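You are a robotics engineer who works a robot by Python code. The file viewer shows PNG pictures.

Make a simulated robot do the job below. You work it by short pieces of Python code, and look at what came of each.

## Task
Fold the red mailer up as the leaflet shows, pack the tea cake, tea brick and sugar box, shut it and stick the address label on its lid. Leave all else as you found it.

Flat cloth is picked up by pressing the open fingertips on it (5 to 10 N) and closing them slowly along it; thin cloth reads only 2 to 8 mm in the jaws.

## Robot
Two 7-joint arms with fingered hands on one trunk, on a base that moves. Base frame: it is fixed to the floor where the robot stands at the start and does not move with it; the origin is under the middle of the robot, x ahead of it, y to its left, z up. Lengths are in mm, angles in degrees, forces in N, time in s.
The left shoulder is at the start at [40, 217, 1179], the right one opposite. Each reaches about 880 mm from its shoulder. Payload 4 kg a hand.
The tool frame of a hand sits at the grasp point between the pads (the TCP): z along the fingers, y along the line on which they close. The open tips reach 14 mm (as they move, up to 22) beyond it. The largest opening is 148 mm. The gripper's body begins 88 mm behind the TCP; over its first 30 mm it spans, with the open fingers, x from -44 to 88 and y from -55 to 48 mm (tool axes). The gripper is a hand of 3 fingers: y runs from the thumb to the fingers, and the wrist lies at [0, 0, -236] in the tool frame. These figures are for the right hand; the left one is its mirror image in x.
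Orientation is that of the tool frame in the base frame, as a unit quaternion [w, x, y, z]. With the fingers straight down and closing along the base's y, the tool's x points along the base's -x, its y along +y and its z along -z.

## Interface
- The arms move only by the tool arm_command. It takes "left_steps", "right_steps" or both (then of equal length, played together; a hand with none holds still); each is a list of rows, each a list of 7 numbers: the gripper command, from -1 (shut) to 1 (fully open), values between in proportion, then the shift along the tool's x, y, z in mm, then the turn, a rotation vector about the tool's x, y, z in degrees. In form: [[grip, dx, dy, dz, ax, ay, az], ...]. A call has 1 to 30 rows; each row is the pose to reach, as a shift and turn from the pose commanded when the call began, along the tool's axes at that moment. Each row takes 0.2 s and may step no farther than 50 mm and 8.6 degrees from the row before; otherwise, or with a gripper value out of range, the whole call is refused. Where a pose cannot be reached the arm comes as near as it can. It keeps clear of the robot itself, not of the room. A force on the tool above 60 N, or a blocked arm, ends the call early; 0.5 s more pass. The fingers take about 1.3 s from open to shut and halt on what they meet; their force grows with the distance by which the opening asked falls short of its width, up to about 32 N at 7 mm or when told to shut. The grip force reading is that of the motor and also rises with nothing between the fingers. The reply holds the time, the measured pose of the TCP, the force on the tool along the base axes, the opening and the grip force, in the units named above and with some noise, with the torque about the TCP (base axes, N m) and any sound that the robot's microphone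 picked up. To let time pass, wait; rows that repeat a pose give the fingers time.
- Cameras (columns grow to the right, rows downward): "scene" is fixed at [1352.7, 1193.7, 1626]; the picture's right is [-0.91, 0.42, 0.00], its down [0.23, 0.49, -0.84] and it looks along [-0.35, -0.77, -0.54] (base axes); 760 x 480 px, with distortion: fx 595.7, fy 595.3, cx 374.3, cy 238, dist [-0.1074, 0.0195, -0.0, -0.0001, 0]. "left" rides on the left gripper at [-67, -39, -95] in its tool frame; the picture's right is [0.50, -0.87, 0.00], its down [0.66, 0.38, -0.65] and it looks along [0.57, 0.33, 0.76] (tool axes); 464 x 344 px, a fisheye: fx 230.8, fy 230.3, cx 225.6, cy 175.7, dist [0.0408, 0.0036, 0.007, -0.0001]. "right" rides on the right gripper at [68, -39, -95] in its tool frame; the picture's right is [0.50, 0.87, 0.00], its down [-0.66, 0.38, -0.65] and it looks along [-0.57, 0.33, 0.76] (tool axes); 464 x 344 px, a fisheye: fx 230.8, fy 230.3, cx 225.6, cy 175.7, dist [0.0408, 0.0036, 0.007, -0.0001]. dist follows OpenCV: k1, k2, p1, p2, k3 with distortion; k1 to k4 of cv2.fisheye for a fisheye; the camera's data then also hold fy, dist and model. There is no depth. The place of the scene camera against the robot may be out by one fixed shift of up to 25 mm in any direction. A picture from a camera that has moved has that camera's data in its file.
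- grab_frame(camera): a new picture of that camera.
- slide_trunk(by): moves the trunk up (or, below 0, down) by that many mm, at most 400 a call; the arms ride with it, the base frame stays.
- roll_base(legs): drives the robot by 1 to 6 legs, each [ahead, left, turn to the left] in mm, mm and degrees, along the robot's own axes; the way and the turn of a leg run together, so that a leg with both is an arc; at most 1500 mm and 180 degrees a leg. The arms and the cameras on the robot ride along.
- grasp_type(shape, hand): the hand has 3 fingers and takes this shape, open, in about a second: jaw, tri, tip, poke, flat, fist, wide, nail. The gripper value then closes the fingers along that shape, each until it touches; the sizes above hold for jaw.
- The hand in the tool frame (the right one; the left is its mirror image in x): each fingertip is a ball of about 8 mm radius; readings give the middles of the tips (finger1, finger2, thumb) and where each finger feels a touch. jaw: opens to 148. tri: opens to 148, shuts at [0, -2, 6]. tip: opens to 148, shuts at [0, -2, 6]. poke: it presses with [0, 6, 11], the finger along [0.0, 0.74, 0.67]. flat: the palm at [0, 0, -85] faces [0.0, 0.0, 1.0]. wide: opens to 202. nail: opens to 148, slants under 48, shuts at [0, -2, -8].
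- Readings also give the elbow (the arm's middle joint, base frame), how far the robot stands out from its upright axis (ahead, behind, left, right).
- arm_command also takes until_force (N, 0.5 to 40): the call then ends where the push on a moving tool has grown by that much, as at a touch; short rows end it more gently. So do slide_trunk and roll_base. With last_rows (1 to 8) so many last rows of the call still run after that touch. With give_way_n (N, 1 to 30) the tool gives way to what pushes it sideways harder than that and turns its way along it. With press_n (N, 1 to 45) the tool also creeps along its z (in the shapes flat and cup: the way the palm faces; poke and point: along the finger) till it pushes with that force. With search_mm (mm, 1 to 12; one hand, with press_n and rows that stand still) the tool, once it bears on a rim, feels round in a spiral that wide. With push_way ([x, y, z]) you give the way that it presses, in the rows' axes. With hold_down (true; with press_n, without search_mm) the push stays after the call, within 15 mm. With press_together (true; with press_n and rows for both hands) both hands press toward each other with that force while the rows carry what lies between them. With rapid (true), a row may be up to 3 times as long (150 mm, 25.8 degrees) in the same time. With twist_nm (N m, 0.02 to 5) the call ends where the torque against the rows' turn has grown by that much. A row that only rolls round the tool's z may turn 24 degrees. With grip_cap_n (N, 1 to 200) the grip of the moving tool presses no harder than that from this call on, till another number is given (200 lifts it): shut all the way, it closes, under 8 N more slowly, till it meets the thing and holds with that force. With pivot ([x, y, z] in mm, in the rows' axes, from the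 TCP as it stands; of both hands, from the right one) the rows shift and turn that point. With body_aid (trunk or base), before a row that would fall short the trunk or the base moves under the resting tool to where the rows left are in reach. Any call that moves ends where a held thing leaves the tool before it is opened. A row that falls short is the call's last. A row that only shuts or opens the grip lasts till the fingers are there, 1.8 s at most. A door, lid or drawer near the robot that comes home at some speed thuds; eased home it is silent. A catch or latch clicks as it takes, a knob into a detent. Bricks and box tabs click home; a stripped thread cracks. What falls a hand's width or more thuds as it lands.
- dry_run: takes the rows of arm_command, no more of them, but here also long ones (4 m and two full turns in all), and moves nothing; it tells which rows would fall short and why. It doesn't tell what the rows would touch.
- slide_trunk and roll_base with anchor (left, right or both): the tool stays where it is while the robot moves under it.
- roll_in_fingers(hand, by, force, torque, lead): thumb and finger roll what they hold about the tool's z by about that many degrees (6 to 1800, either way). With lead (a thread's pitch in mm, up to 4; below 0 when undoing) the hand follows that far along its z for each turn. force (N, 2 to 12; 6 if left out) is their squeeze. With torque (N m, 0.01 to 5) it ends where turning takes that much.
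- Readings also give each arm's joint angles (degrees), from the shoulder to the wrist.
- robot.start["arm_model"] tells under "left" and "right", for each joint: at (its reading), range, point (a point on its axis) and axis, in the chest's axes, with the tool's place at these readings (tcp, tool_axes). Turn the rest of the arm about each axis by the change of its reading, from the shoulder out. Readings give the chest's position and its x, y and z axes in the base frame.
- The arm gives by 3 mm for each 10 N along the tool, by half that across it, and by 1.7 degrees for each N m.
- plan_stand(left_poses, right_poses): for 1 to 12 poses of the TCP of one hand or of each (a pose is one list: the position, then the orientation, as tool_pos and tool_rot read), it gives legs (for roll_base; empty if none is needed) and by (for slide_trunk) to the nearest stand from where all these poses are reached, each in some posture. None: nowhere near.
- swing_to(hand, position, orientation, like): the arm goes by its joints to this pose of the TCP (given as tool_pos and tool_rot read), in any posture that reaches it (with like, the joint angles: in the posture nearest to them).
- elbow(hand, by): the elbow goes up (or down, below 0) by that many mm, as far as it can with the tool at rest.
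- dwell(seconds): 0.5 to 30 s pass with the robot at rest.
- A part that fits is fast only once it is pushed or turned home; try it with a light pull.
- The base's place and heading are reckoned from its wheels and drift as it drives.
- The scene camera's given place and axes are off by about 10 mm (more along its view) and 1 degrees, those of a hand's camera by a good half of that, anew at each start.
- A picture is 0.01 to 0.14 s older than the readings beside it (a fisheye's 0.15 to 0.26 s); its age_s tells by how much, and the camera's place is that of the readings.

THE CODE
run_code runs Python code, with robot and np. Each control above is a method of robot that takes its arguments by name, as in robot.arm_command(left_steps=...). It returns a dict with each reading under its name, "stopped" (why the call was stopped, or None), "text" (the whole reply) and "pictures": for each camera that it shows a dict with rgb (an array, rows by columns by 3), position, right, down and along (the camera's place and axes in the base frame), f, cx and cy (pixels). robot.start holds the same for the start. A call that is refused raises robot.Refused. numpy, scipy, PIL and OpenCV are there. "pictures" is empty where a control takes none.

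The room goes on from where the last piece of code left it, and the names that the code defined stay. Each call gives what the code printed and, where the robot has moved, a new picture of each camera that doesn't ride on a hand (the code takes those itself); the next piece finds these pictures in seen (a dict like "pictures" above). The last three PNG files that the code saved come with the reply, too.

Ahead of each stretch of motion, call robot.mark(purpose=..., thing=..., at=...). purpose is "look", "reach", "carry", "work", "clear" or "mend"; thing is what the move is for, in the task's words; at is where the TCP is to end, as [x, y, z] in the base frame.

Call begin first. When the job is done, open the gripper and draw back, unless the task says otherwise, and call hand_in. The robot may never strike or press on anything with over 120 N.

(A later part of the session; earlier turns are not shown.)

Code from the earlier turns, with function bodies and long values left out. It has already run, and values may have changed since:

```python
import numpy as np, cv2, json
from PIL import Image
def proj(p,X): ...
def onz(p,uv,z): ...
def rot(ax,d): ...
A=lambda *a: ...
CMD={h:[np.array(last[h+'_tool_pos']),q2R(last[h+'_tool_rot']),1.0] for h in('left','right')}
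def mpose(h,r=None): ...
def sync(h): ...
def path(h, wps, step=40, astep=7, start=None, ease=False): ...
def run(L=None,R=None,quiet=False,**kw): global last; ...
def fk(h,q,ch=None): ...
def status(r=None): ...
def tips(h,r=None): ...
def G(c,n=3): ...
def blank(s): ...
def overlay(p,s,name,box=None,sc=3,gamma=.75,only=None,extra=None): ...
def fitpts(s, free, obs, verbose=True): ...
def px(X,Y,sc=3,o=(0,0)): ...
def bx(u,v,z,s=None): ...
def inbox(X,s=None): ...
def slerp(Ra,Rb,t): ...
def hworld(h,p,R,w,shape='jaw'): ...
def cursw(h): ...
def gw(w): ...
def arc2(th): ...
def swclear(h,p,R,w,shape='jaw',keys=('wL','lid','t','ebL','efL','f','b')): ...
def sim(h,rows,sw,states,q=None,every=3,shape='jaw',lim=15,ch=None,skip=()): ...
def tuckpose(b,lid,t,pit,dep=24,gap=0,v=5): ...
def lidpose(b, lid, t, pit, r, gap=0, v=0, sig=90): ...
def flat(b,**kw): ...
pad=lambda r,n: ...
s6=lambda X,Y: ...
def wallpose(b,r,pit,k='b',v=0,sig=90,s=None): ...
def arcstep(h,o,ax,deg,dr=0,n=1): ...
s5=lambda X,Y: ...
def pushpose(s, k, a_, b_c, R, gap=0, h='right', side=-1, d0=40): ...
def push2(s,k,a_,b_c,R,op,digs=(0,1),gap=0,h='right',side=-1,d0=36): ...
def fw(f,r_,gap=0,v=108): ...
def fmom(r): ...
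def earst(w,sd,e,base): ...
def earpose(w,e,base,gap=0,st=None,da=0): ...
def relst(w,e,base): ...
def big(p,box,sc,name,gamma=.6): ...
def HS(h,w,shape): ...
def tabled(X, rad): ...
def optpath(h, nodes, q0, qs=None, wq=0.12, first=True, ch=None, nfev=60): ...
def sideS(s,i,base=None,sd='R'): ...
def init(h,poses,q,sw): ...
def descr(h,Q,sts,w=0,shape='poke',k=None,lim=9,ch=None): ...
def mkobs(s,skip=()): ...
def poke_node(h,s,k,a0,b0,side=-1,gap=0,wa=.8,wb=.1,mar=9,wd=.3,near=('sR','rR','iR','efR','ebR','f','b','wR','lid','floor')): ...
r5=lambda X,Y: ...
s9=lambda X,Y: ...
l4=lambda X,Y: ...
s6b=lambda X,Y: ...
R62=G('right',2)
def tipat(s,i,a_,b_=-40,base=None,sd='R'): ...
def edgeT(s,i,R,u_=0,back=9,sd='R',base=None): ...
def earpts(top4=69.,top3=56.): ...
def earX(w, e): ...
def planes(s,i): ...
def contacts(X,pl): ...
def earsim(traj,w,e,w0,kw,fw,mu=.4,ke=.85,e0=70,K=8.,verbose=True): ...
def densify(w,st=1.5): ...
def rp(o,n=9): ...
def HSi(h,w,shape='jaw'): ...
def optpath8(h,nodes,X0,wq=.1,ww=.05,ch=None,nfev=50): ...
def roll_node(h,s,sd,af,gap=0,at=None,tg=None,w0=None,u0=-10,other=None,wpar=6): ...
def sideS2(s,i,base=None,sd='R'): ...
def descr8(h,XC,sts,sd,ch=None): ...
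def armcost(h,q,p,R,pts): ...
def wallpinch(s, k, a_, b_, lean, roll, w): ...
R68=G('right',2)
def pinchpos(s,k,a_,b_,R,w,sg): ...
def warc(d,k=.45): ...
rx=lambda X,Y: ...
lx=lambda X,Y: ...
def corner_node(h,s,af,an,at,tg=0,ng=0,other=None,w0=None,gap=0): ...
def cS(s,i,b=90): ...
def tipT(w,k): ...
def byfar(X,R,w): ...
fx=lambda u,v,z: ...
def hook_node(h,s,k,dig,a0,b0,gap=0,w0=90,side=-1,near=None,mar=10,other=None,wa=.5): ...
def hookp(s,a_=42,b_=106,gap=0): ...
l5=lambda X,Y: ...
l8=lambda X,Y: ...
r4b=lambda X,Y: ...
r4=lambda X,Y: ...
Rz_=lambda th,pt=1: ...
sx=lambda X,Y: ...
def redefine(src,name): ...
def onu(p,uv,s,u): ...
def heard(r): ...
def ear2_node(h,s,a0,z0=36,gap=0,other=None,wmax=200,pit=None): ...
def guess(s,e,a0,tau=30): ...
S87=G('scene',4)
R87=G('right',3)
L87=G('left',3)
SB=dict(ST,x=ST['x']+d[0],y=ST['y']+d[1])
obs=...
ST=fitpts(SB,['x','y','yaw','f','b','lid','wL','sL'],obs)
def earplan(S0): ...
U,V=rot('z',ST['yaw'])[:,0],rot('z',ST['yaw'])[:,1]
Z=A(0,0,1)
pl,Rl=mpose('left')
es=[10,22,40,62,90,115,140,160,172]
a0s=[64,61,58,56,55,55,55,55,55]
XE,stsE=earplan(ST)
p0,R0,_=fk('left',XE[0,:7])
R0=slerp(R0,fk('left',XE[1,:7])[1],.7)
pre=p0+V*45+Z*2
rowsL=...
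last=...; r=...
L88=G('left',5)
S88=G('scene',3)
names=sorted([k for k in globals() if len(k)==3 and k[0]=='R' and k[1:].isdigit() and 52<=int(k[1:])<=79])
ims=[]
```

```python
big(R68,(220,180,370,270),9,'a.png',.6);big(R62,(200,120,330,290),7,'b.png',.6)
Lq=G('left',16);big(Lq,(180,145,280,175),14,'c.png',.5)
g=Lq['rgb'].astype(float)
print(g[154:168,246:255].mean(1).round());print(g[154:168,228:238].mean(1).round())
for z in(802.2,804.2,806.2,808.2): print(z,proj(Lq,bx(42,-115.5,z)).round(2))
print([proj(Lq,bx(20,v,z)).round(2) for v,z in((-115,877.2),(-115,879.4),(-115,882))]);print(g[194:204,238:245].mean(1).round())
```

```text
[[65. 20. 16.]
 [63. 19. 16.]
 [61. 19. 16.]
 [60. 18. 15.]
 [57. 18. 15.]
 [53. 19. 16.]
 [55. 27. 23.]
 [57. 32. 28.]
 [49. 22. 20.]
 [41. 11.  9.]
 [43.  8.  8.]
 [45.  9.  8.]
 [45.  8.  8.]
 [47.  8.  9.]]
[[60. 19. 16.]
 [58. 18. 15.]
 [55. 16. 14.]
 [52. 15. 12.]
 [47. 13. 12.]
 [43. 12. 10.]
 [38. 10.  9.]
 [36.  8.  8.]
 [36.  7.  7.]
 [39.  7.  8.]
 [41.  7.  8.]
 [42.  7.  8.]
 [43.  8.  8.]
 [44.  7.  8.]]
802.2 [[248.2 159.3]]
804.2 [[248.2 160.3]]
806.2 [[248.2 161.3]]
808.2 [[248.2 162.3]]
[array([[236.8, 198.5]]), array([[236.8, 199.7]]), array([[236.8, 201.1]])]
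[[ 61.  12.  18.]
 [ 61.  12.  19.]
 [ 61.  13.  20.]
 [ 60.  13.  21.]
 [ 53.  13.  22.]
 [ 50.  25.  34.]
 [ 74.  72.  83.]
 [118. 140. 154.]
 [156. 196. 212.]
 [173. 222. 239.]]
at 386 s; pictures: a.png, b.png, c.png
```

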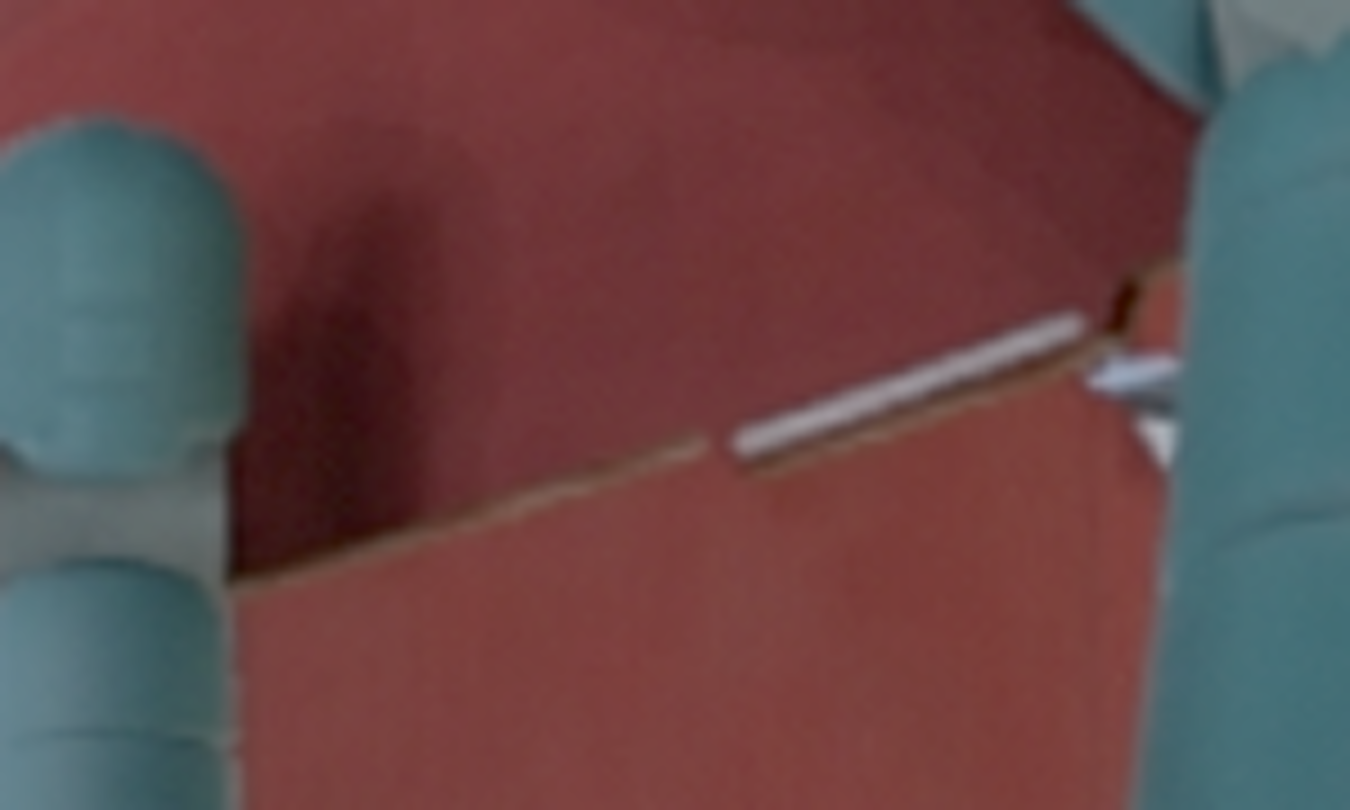

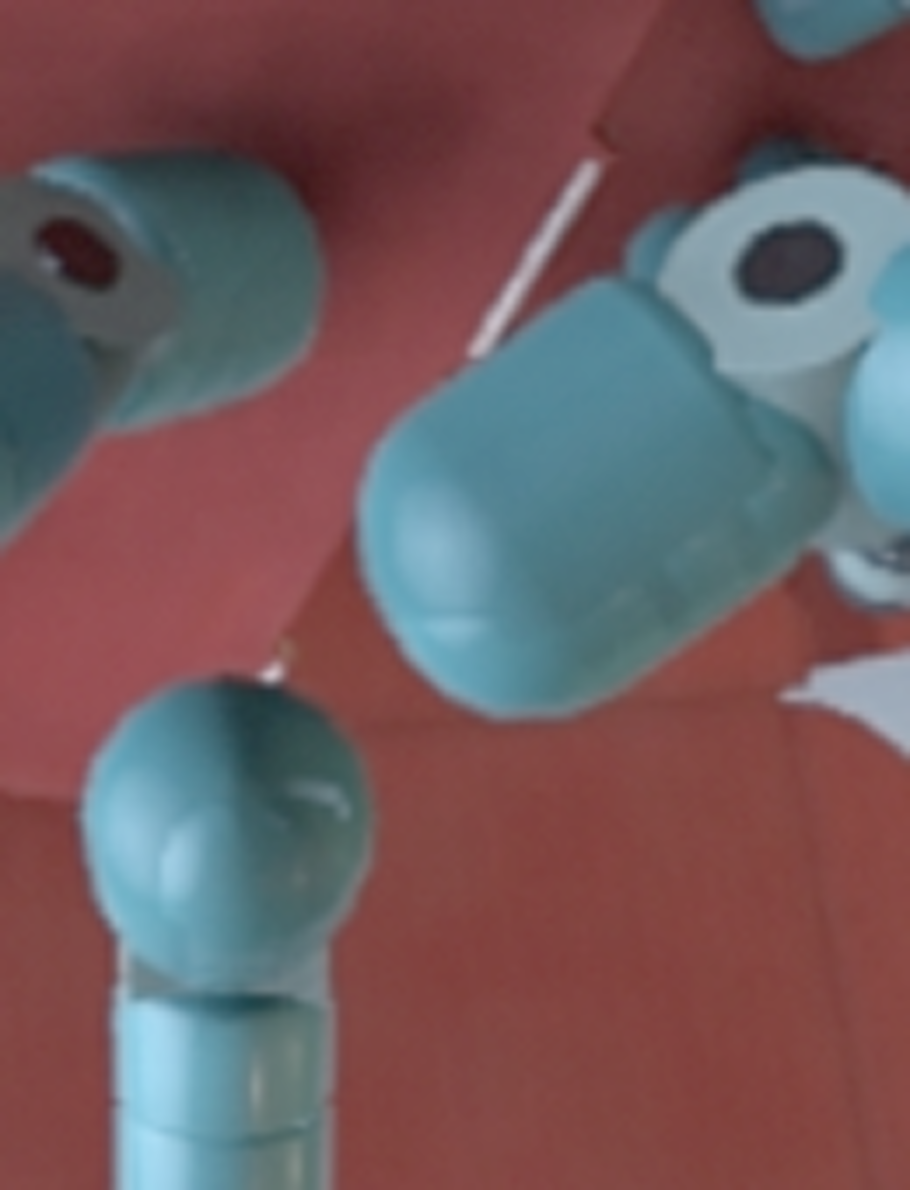

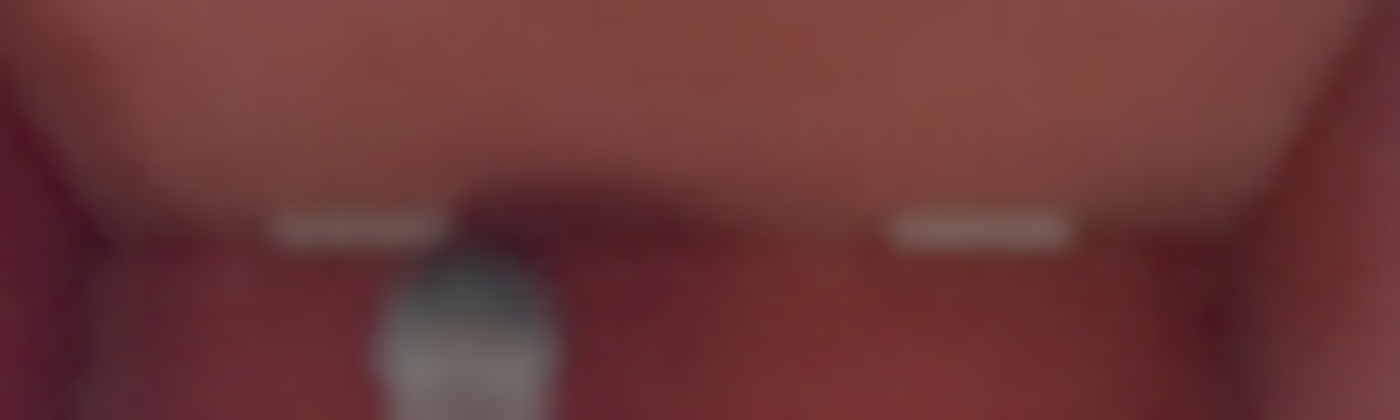

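```python
obs=[(Lq,'efL',3,px(250,342)),(Lq,'ebL',3,px(1081,340)),(Lq,'ebL',5,px(953,508)),(Lq,'efL',5,px(384,508)),(Lq,'floor',1,px(426,283)),(Lq,'floor',2,px(934,284)),(Lq,'sL',1,px(324,122)),(Lq,'sL',2,px(1028,119)),
(Lq,'floor',0,px(556,483)),(Lq,'floor',3,px(805,483)),(Lq,'lid',0,px(810,598)),(Lq,'lid',1,px(787,840)),(Lq,'lid',3,px(943,520)),(Lq,'wR',5,px(733,775)),(Lq,'wL',4,px(1046,790)),(Lq,'f',(73.5,-120.5),px(543,592)),
(S88,'iL',1,sx(934,751)),(S88,'floor',3,sx(189,524)),(S88,'lid',1,sx(190,97))]
ST=fitpts(ST,['x','y','yaw','f','b','lid','wL','wR','sL','efL','ebL'],obs);overlay(Lq,ST,'l.png')
g=Lq['rgb'].astype(float)
for x0,x1 in((256,266),(168,174),(215,230)):
    print(x0,[(round(float(inbox(onz(Lq,A((x0+x1)/2,y),802.2)[0])[1]),1),g[y,x0:x1].mean(0).round().astype(int).tolist()) for y in range(89,100)])
print([(round(float(inbox(onz(Lq,A(222,y),803)[0])[1]),1),int(g[y,212:232,0].mean())) for y in range(20,38)])
```

```text
{'x': 844.9, 'y': -294.4, 'yaw': 12.9, 'f': 86.4, 'b': 90.7, 'lid': 4.9, 'wL': -2.0, 'wR': 29.2, 'sL': 0.0, 'efL': -0.7, 'ebL': -0.1} res [ 0.   4.5 -0.1  5.   0.3 -0.9 -0.1 -1.7 -1.1 -0.3  0.  -0.5 -0.  -0.1  0.5  0.3 -0.  -0.7  0.3 -0.4  0.6 -0.9  0.1  1.8 -0.8  1.2  0.   0.4  0.
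 -7.8  0.2  0.3  0.6  0.8  0.2  0.6  0.7  0.1]
256 [(126.6, [82, 33, 36]), (124.9, [79, 33, 35]), (123.2, [74, 30, 32]), (121.4, [68, 28, 30]), (119.6, [63, 32, 34]), (117.8, [56, 32, 35]), (116.0, [45, 23, 26]), (114.1, [49, 21, 21]), (112.2, [63, 26, 25]), (110.3, [71, 28, 27]), (108.4, [73, 27, 27])]
168 [(127.9, [73, 31, 32]), (126.2, [72, 30, 32]), (124.4, [70, 29, 30]), (122.7, [66, 26, 27]), (120.9, [63, 26, 27]), (119.1, [62, 31, 34]), (117.3, [56, 33, 36]), (115.4, [40, 20, 22]), (113.5, [42, 15, 15]), (111.6, [58, 22, 21]), (109.6, [68, 26, 24])]
215 [(125.6, [80, 33, 35]), (123.9, [76, 32, 33]), (122.1, [72, 28, 29]), (120.4, [70, 26, 26]), (118.6, [71, 27, 26]), (116.8, [73, 28, 27]), (114.9, [75, 28, 28]), (113.1, [76, 29, 28]), (111.2, [76, 29, 28]), (109.3, [75, 28, 27]), (107.3, [76, 28, 27])]
[(207.2, 80), (206.4, 78), (205.5, 74), (204.7, 71), (203.8, 72), (203.0, 74), (202.1, 76), (201.3, 78), (200.4, 78), (199.5, 77), (198.6, 75), (197.7, 72), (196.8, 72), (195.9, 74), (195.0, 76), (194.1, 78), (193.1, 80), (192.2, 82)]
at 386 s; pictures: l.png
```

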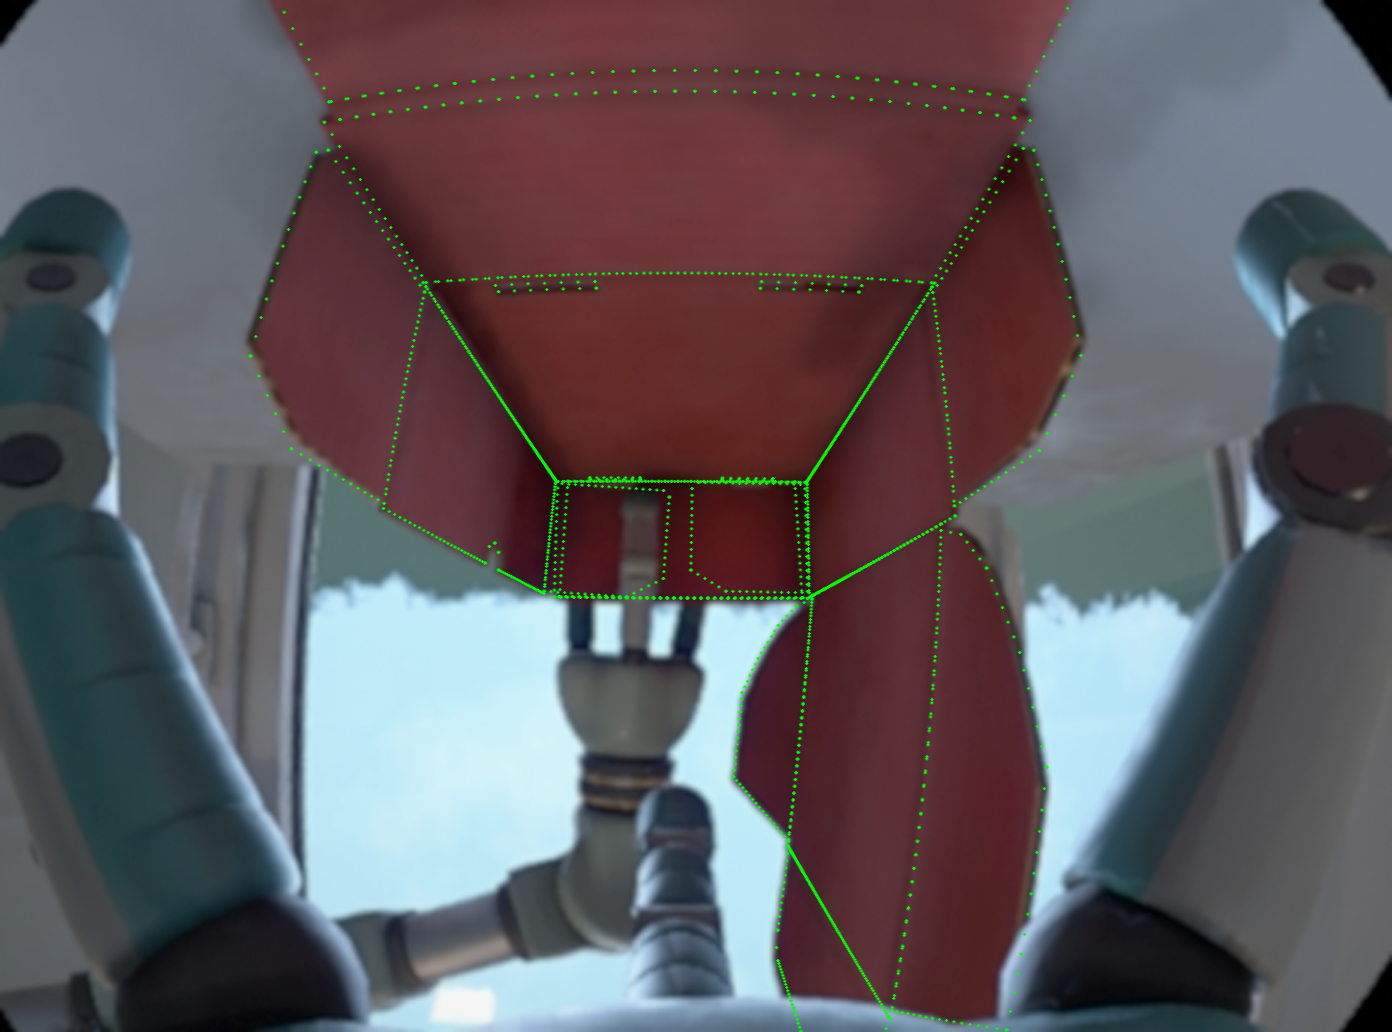

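```python
es=[10,22,40,62,90,115,140,160,172]
XE,stsE=earplan(ST)
def gW(w): return float(np.clip(w/101-1,-1,1))
def rows8(h,X,n,gf,start=None):
    wps=[]
    for x,k in zip(X,n):
        p,R,_=fk(h,x[:7]);wps.append((p,R,gf(x[7]),k))
    return path(h,wps,step=30,astep=6,start=start)
pe,Re,_=fk('left',last['left_joint angles']);print('fk err',pe-mpose('left')[0])
p0,R0,_=fk('left',XE[0,:7]);U,V=rot('z',ST['yaw'])[:,0],rot('z',ST['yaw'])[:,1]
print(inbox(tips('left')))
rows=path('left',[(p0+V*8,R0,1,3)])
rows+=rows8('left',XE[:4],[2,3,3,3],gW,start=rows[-1])
robot.mark(purpose='work',thing='left ears of the mailer',at=rows[-1][0].tolist())
r=run(L=rows);print(r['left_fingertips'],inbox(tips('left')))
L89=G('left',3);overlay(L89,stsE[3],'l.png')
```

```text
28.6169104831764
0 [ 809. -149.  887.] pit 0 rol -45 y [-0.9 -0.4  0.4] [90, 10, -119, 76, -60, 22, 79] el [ 640.  223. 1183.] tab 45 ymin -223  {'efL': (1, 'f1.2'), 'ebL': (1, 'f2.2')}
1 [ 809. -144.  871.] pit -1 rol -39 y [-0.9 -0.4  0.3] [90, 8, -121, 73, -61, 28, 79] el [ 641.  207. 1184.] tab 31 ymin -215  {'efL': (-1, 'f1.1'), 'ebL': (0, 'tip2')}
2 [ 811. -148.  862.] pit -1 rol -35 y [-0.9 -0.4  0.3] [90, 5, -122, 68, -62, 33, 78] el [ 642.  188. 1183.] tab 29 ymin -207  {'efL': (0, 'tip1'), 'ebL': (0, 'tip2')}
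3 [ 813. -157.  855.] pit -1 rol -33 y [-0.9 -0.4  0.3] [89, 2, -122, 64, -62, 36, 78] el [ 641.  170. 1179.] tab 28 ymin -203  {'efL': (0, 'tip1'), 'ebL': (0, 'tip2')}
4 [ 817. -177.  853.] pit -1 rol -33 y [-0.9 -0.4  0.3] [88, -1, -121, 60, -63, 38, 77] el [ 639.  150. 1171.] tab 30 ymin -213  {'efL': (0, 'tip1'), 'ebL': (0, 'tip2')}
5 [ 822. -200.  853.] pit 0 rol -35 y [-0.9 -0.4  0.3] [86, -4, -119, 56, -64, 38, 77] el [ 635.  132. 1161.] tab 30 ymin -237  {'efL': (0, 'tip1'), 'ebL': (0, 'tip2')}
6 [ 827. -226.  858.] pit 0 rol -37 y [-0.9 -0.4  0.3] [85, -6, -117, 52, -65, 36, 76] el [ 632.  116. 1152.] tab 31 ymin -271  {'efL': (0, 'tip1'), 'ebL': (0, 'tip2')}
7 [ 831. -243.  864.] pit 1 rol -40 y [-0.9 -0.4  0.3] [84, -8, -115, 50, -65, 35, 75] el [ 629.  106. 1146.] tab 30 ymin -301  {'efL': (0, 'tip1'), 'ebL': (0, 'tip2')}
8 [ 833. -252.  868.] pit 1 rol -41 y [-0.9 -0.4  0.3] [83, -8, -114, 49, -65, 34, 74] el [ 627.  103. 1141.] tab 28 ymin -317  {'efL': (0, 'tip1'), 'ebL': (0, 'tip2')}
[185. 143. 105.  70.  46.  48.  74. 108. 132.]
fk err [-3.5 -1.1  3.5]
[[-95.2 242.6 864. ]
 [ -1.2 113.2 965.6]
 [ 94.7 241.9 865.1]]
t 389.7 stopped: None
  left [ 813.2 -159.6  856.4] err [ 0.6 -2.6  1.1] aerr 0.3 F [-1.0, 0.5, -1.1] w 57.9 gf 0.0 elb [637.2, 188.8, 1145.8] q [83, 5, -108, 66, -85, 45, 85]
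  extra {'left_touch': [None, None, [-0.8, -47.7, 12.5]], 'right_touch': [None, [-5.9, 5.5, 2.0], None], "left joints allow a turn about the tool's z of": [250.0, -90.0], 'stops so far': 2}
[[-31.9, 18.3, 12.0], [26.1, 15.3, 10.8], [-0.5, -54.5, 9.6]] [[-33.2 147.2 837.4]
 [ -0.6 107.3 864.3]
 [ 45.4 156.  831.2]]
at 391 s; pictures: scene, l.png
```

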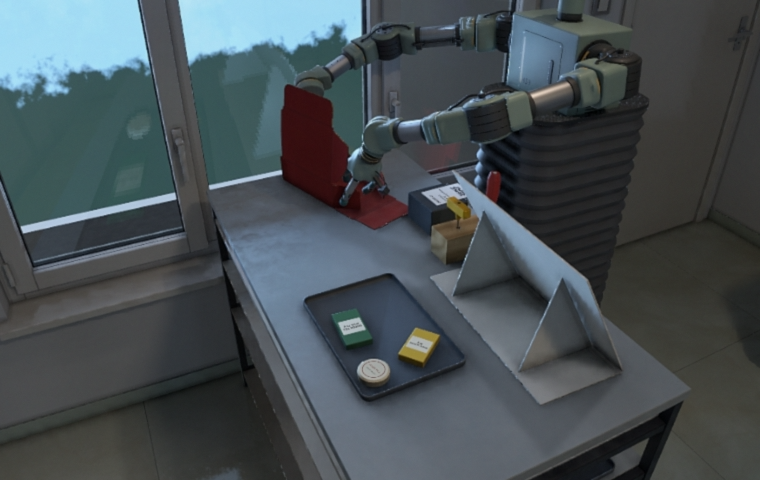

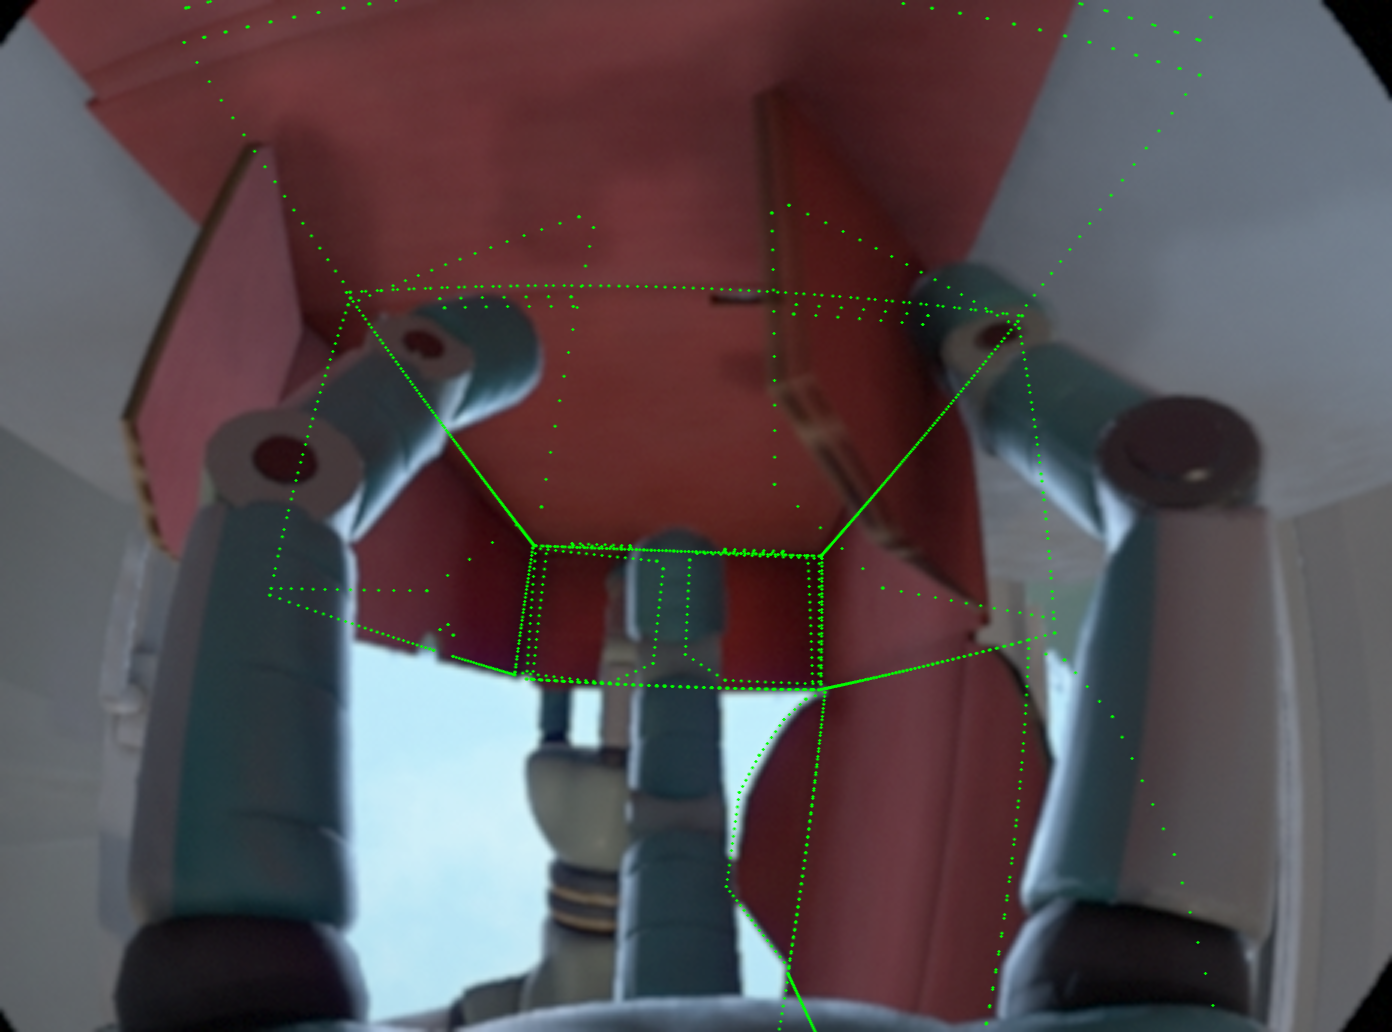

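```python
S89=G('scene',4);R89=G('right',3);big(S89,(250,90,470,250),6,'s.png',.7);big(R89,(0,0,464,344),3,'r.png')
obs=[(L89,'sL',1,px(88,106)),(L89,'efL',2,px(262,146)),(L89,'efL',3,px(130,415)),(L89,'ebL',2,px(772,92)),(L89,'ebL',3,px(772,392)),(L89,'ebL',5,px(985,622)),(L89,'floor',1,px(303,325)),(L89,'lid',3,px(970,640)),(L89,'lid',0,px(822,692)),(L89,'wR',5,px(736,892)),(L89,'slotLb',(26,116.5),px(711,299))]
S3=fitpts(dict(ST,yaw=18,x=835,efL=10,ebL=35),['x','y','yaw','efL','ebL'],obs);overlay(L89,S3,'l.png');print(blank(S3)[0]['iL'])
```

```text
{'x': 836.2, 'y': -295.8, 'yaw': 18.2, 'efL': 28.8, 'ebL': 36.3} res [ 2.  -0.3 -2.2 -1.9  1.1  4.1 -1.3 -0.4  1.   3.  -0.5 -3.2 -3.9 -4.3 -1.5 -1.6  2.7 -1.6  0.4 -1.3  0.3 -0.2]
[[ 700.8 -125.5  802.2]
 [ 680.6  -54.3  802.2]
 [ 818.4   -9.   802.2]
 [ 844.3  -78.4  802.2]]
at 396 s; pictures: s.png, r.png, l.png
```

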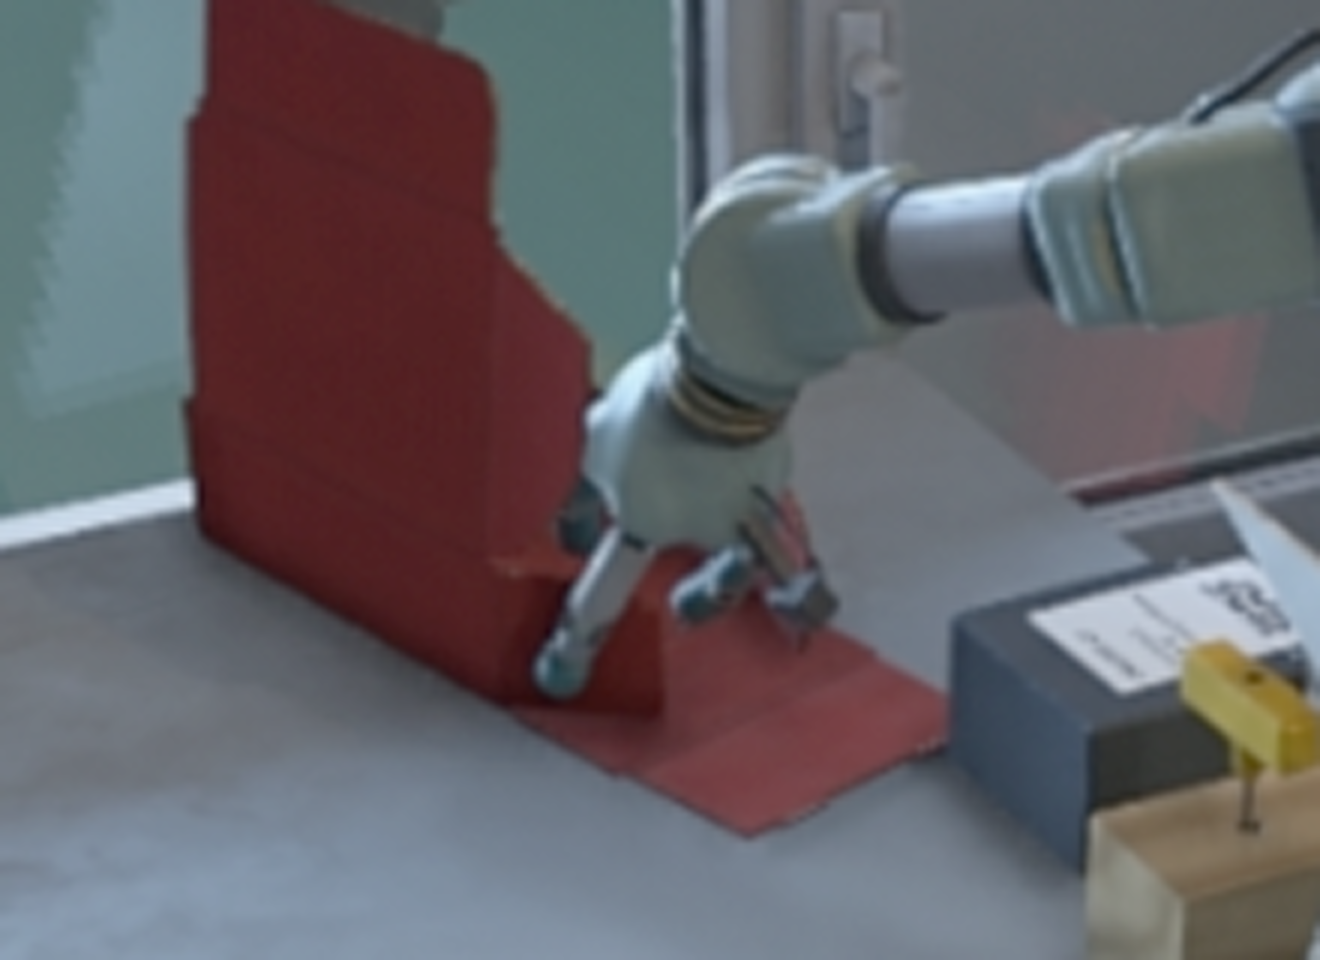

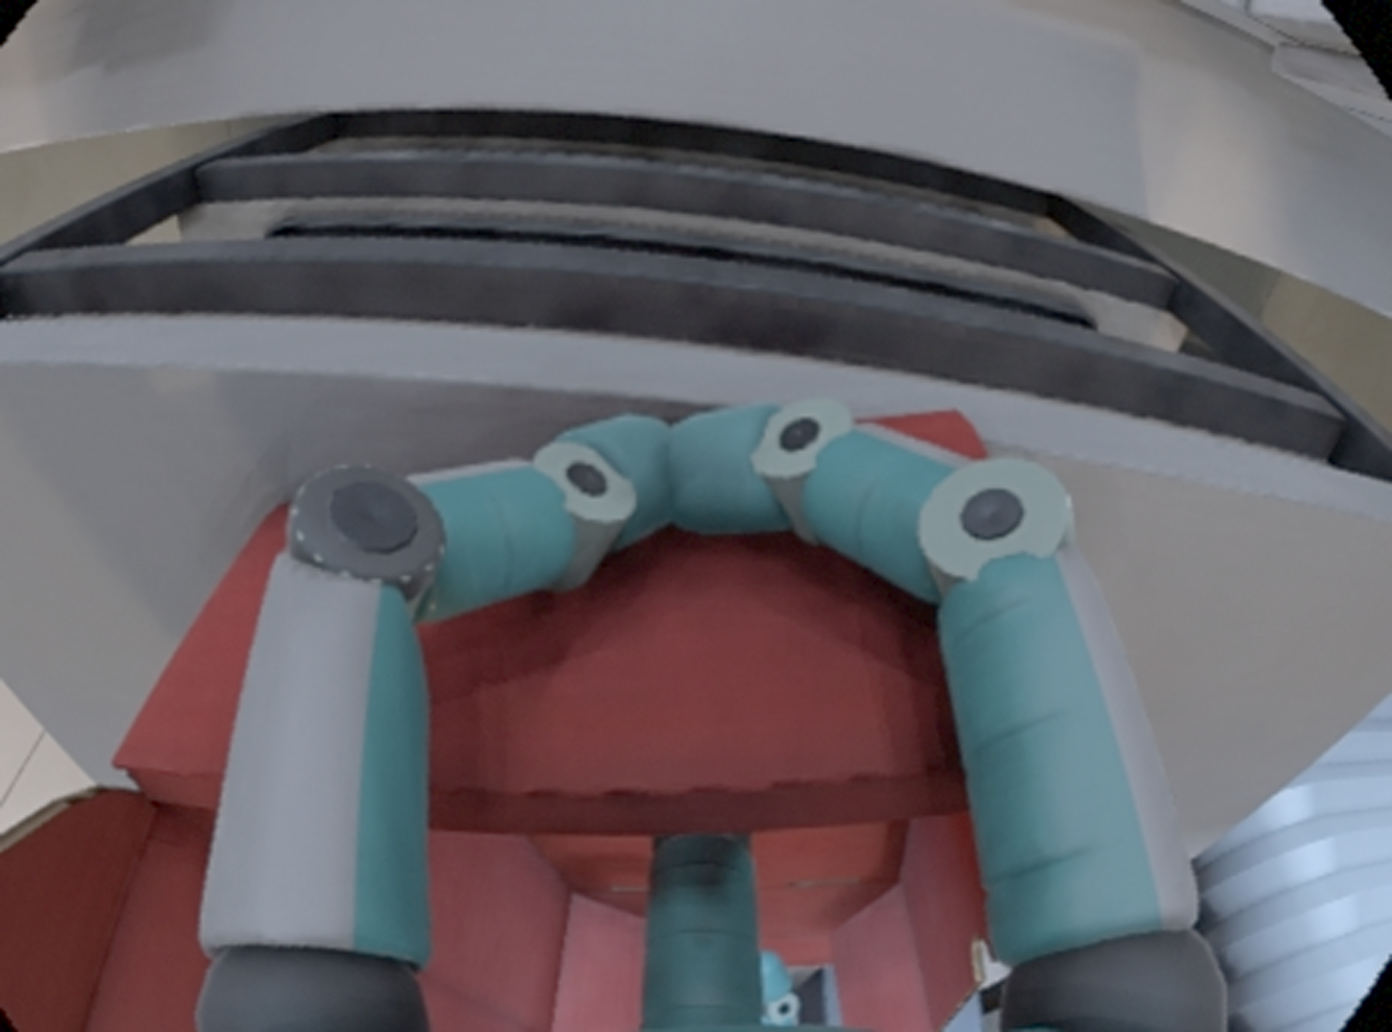

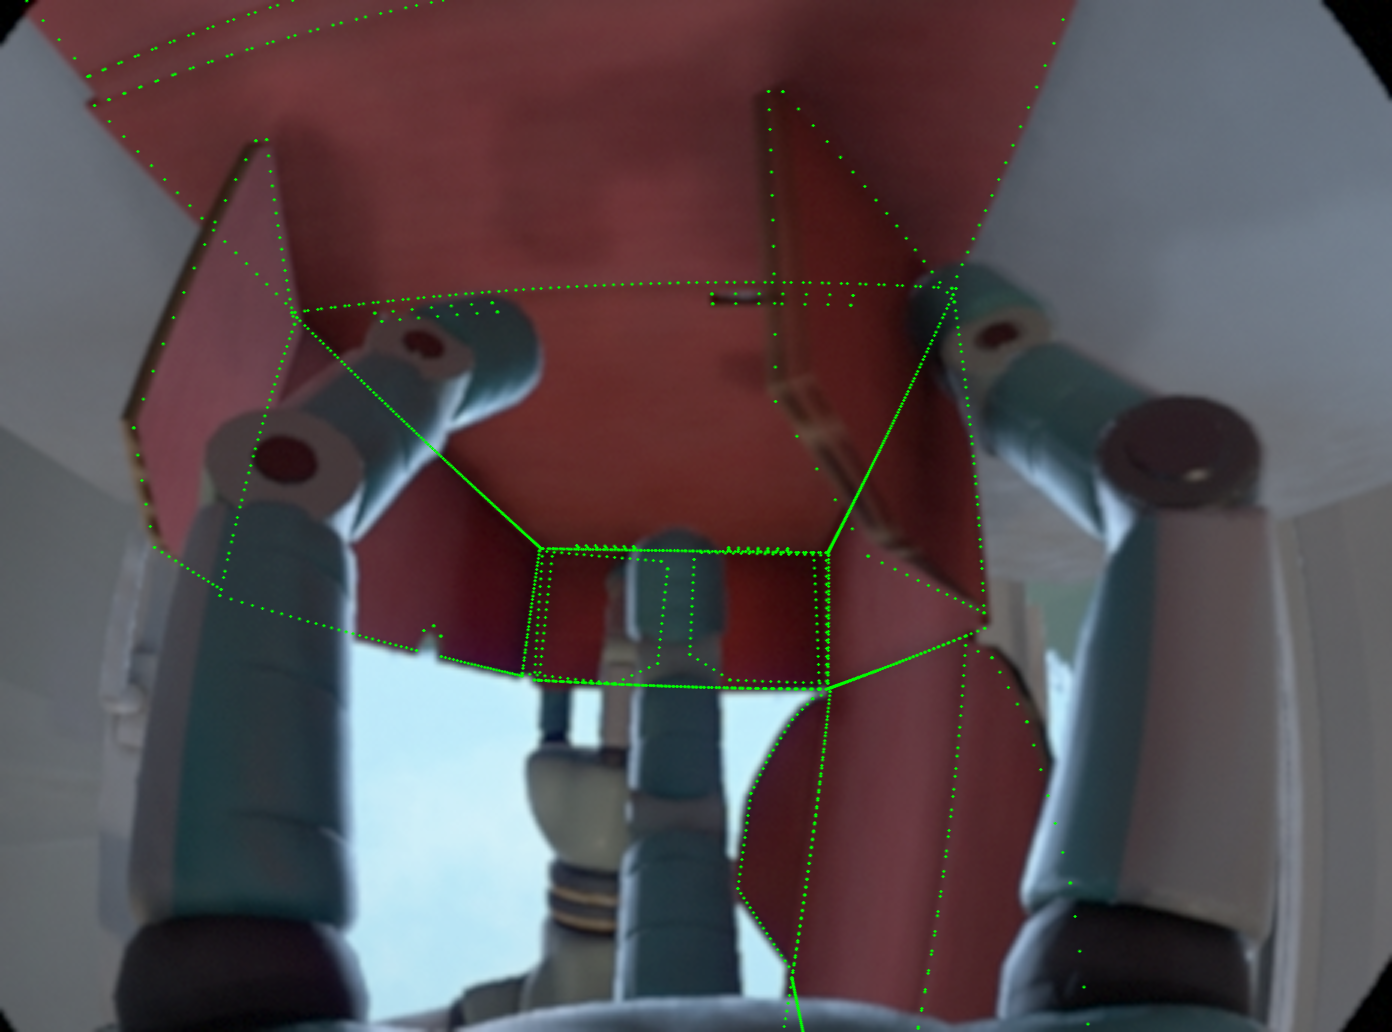

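```python
ST=dict(S3,ebL=20);SF=dict(ST,x=850,y=-280,yaw=10)
es=[24,40,62,90,115,140,160,172];a0s=[52,52,52,52,52,53,54,55];XE=XE[1:]
def earplan(S0,oth=None):
    sts=[dict(S0,efL=e,ebL=e) for e in es]
    nodes=[ear2_node('left',s,a,other=oth,gap=(3 if j==0 else 0),wmax=147) for j,(s,a) in enumerate(zip(sts,a0s))]
    X,c=optpath8('left',nodes,XE,ww=.01,wq=.15);print(c);descr('left',X[:,:7],sts,X[:,7],'jaw',lim=9);print(X[:,7].round());return X,sts
XE,stsE=earplan(SF)
p0,R0,_=fk('left',XE[0,:7]);U,V=rot('z',SF['yaw'])[:,0],rot('z',SF['yaw'])[:,1];V3=rot('z',ST['yaw'])[:,1]
pre=p0+V*50+Z*5;pl,Rl=mpose('left');sync('left')
rowsL=path('left',[(pl+V3*55+Z*8,Rl,gW(75),3),(pre,R0,gW(120),3)],step=30)
sim('left',[(p,R,gw((g+1)*101)) for p,R,g in rowsL],cursw('left'),ST,every=1,lim=20)
robot.mark(purpose='mend',thing='left ears of the mailer',at=pre.tolist())
r=run(L=rowsL)
if not r['stopped']:
    r=robot.grasp_type(shape='jaw',hand='left');last=r;heard(r);CMD['left'][2]=1
L90=G('left',12);R90=G('right',8);T0=tips('right');print(T0,r['right_width'])
overlay(L90,ST,'l.png');big(R90,(0,0,464,344),3,'r.png')
```

```text
15.067375822898846
0 [ 821. -134.  878.] pit 1 rol -36 y [-0.9 -0.4  0.3] [92, 7, -121, 70, -63, 32, 75] el [ 642.  202. 1195.] tab 38 ymin -211  {'efL': (2, 'f1.1'), 'ebL': (3, 'f2.1')}
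1 [ 823. -140.  864.] pit 1 rol -31 y [-0.9 -0.4  0.2] [92, 3, -124, 66, -63, 36, 76] el [ 642.  174. 1196.] tab 31 ymin -205  {'efL': (0, 'tip1'), 'ebL': (0, 'tip2')}
2 [ 824. -147.  854.] pit 2 rol -27 y [-0.9 -0.4  0.2] [92, -1, -127, 62, -63, 39, 76] el [ 640.  150. 1195.] tab 28 ymin -198  {'efL': (0, 'tip1'), 'ebL': (0, 'tip2')}
3 [ 827. -164.  852.] pit 3 rol -26 y [-0.9 -0.4  0.2] [92, -5, -128, 58, -63, 40, 76] el [ 637.  127. 1192.] tab 29 ymin -206  {'efL': (0, 'tip1'), 'ebL': (0, 'tip2')}
4 [ 831. -187.  852.] pit 4 rol -27 y [-0.9 -0.4  0.2] [91, -8, -128, 54, -63, 39, 76] el [ 633.  109. 1185.] tab 28 ymin -228  {'efL': (0, 'tip1'), 'ebL': (0, 'tip2')}
5 [ 835. -212.  858.] pit 5 rol -30 y [-0.9 -0.4  0.2] [90, -10, -126, 51, -62, 37, 76] el [ 629.   95. 1178.] tab 28 ymin -262  {'efL': (0, 'tip1'), 'ebL': (0, 'tip2')}
6 [ 837. -231.  865.] pit 5 rol -33 y [-0.9 -0.4  0.2] [89, -11, -125, 50, -62, 36, 75] el [ 627.   89. 1174.] tab 28 ymin -294  {'efL': (0, 'tip1'), 'ebL': (0, 'tip2')}
7 [ 839. -241.  866.] pit 6 rol -35 y [-0.9 -0.4  0.2] [88, -11, -124, 49, -61, 34, 74] el [ 626.   87. 1167.] tab 23 ymin -312  {'efL': (0, 'tip1'), 'ebL': (0, 'tip2')}
[148. 114.  78.  53.  54.  77. 109. 133.]
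0 [ 807. -142.  859.] 566 [83, 8, -108, 69, -85, 45, 84] 0.0 el [ 638.  205. 1148.] {'sd': 88, 'T': 115, 'leaf': 55, 'disp': 50} {'efL': (19, 'f1.1'), 'ebL': (-8, 'f2.2'), 'wL': (14, 'palm')}
1 [ 802. -125.  862.] 554 [84, 11, -108, 73, -87, 45, 86] 0.0 el [ 637.  226. 1151.] {'sd': 96, 'T': 113, 'leaf': 52, 'disp': 48} {'ebL': (-8, 'tip2')}
2 [ 796. -107.  864.] 543 [84, 14, -107, 77, -88, 45, 88] 0.0 el [ 635.  245. 1154.] {'sd': 101, 'T': 110, 'leaf': 44, 'disp': 43} {'ebL': (5, 'tip2')}
3 [ 802. -100.  871.] 541 [85, 16, -107, 78, -88, 44, 86] 0.0 el [ 634.  253. 1157.] {'sd': 104, 'T': 112, 'leaf': 40, 'disp': 50} {'ebL': (19, 'tip2')}
4 [807. -93. 877.] 539 [85, 17, -107, 78, -88, 43, 84] 0.0 el [ 632.  262. 1160.] {'sd': 107, 'T': 110, 'leaf': 37, 'disp': 57} {}
5 [813. -85. 883.] 538 [86, 18, -107, 79, -87, 43, 81] 0.0 el [ 631.  269. 1162.] {'sd': 111, 'T': 108, 'leaf': 33, 'disp': 66} {}
t 398.7 stopped: None
  left [811.9 -82.5 884.7] err [-0.8  2.7  1.2] aerr 0.4 F [-0.2, 0.7, 0.4] w 130.6 gf 0.2 elb [628.9, 273.5, 1173.4] q [88, 18, -110, 81, -85, 40, 84]
  extra {'right_touch': [None, [-6.0, 4.8, 2.4], None], "left joints allow a turn about the tool's z of": [250.0, -90.0], 'stops so far': 2}
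[[ 847.1 -429.4  826. ]
 [ 843.7 -409.2  821.5]
 [ 855.7 -425.9  822.6]] 21.4
at 400 s; pictures: scene, l.png, r.png
```

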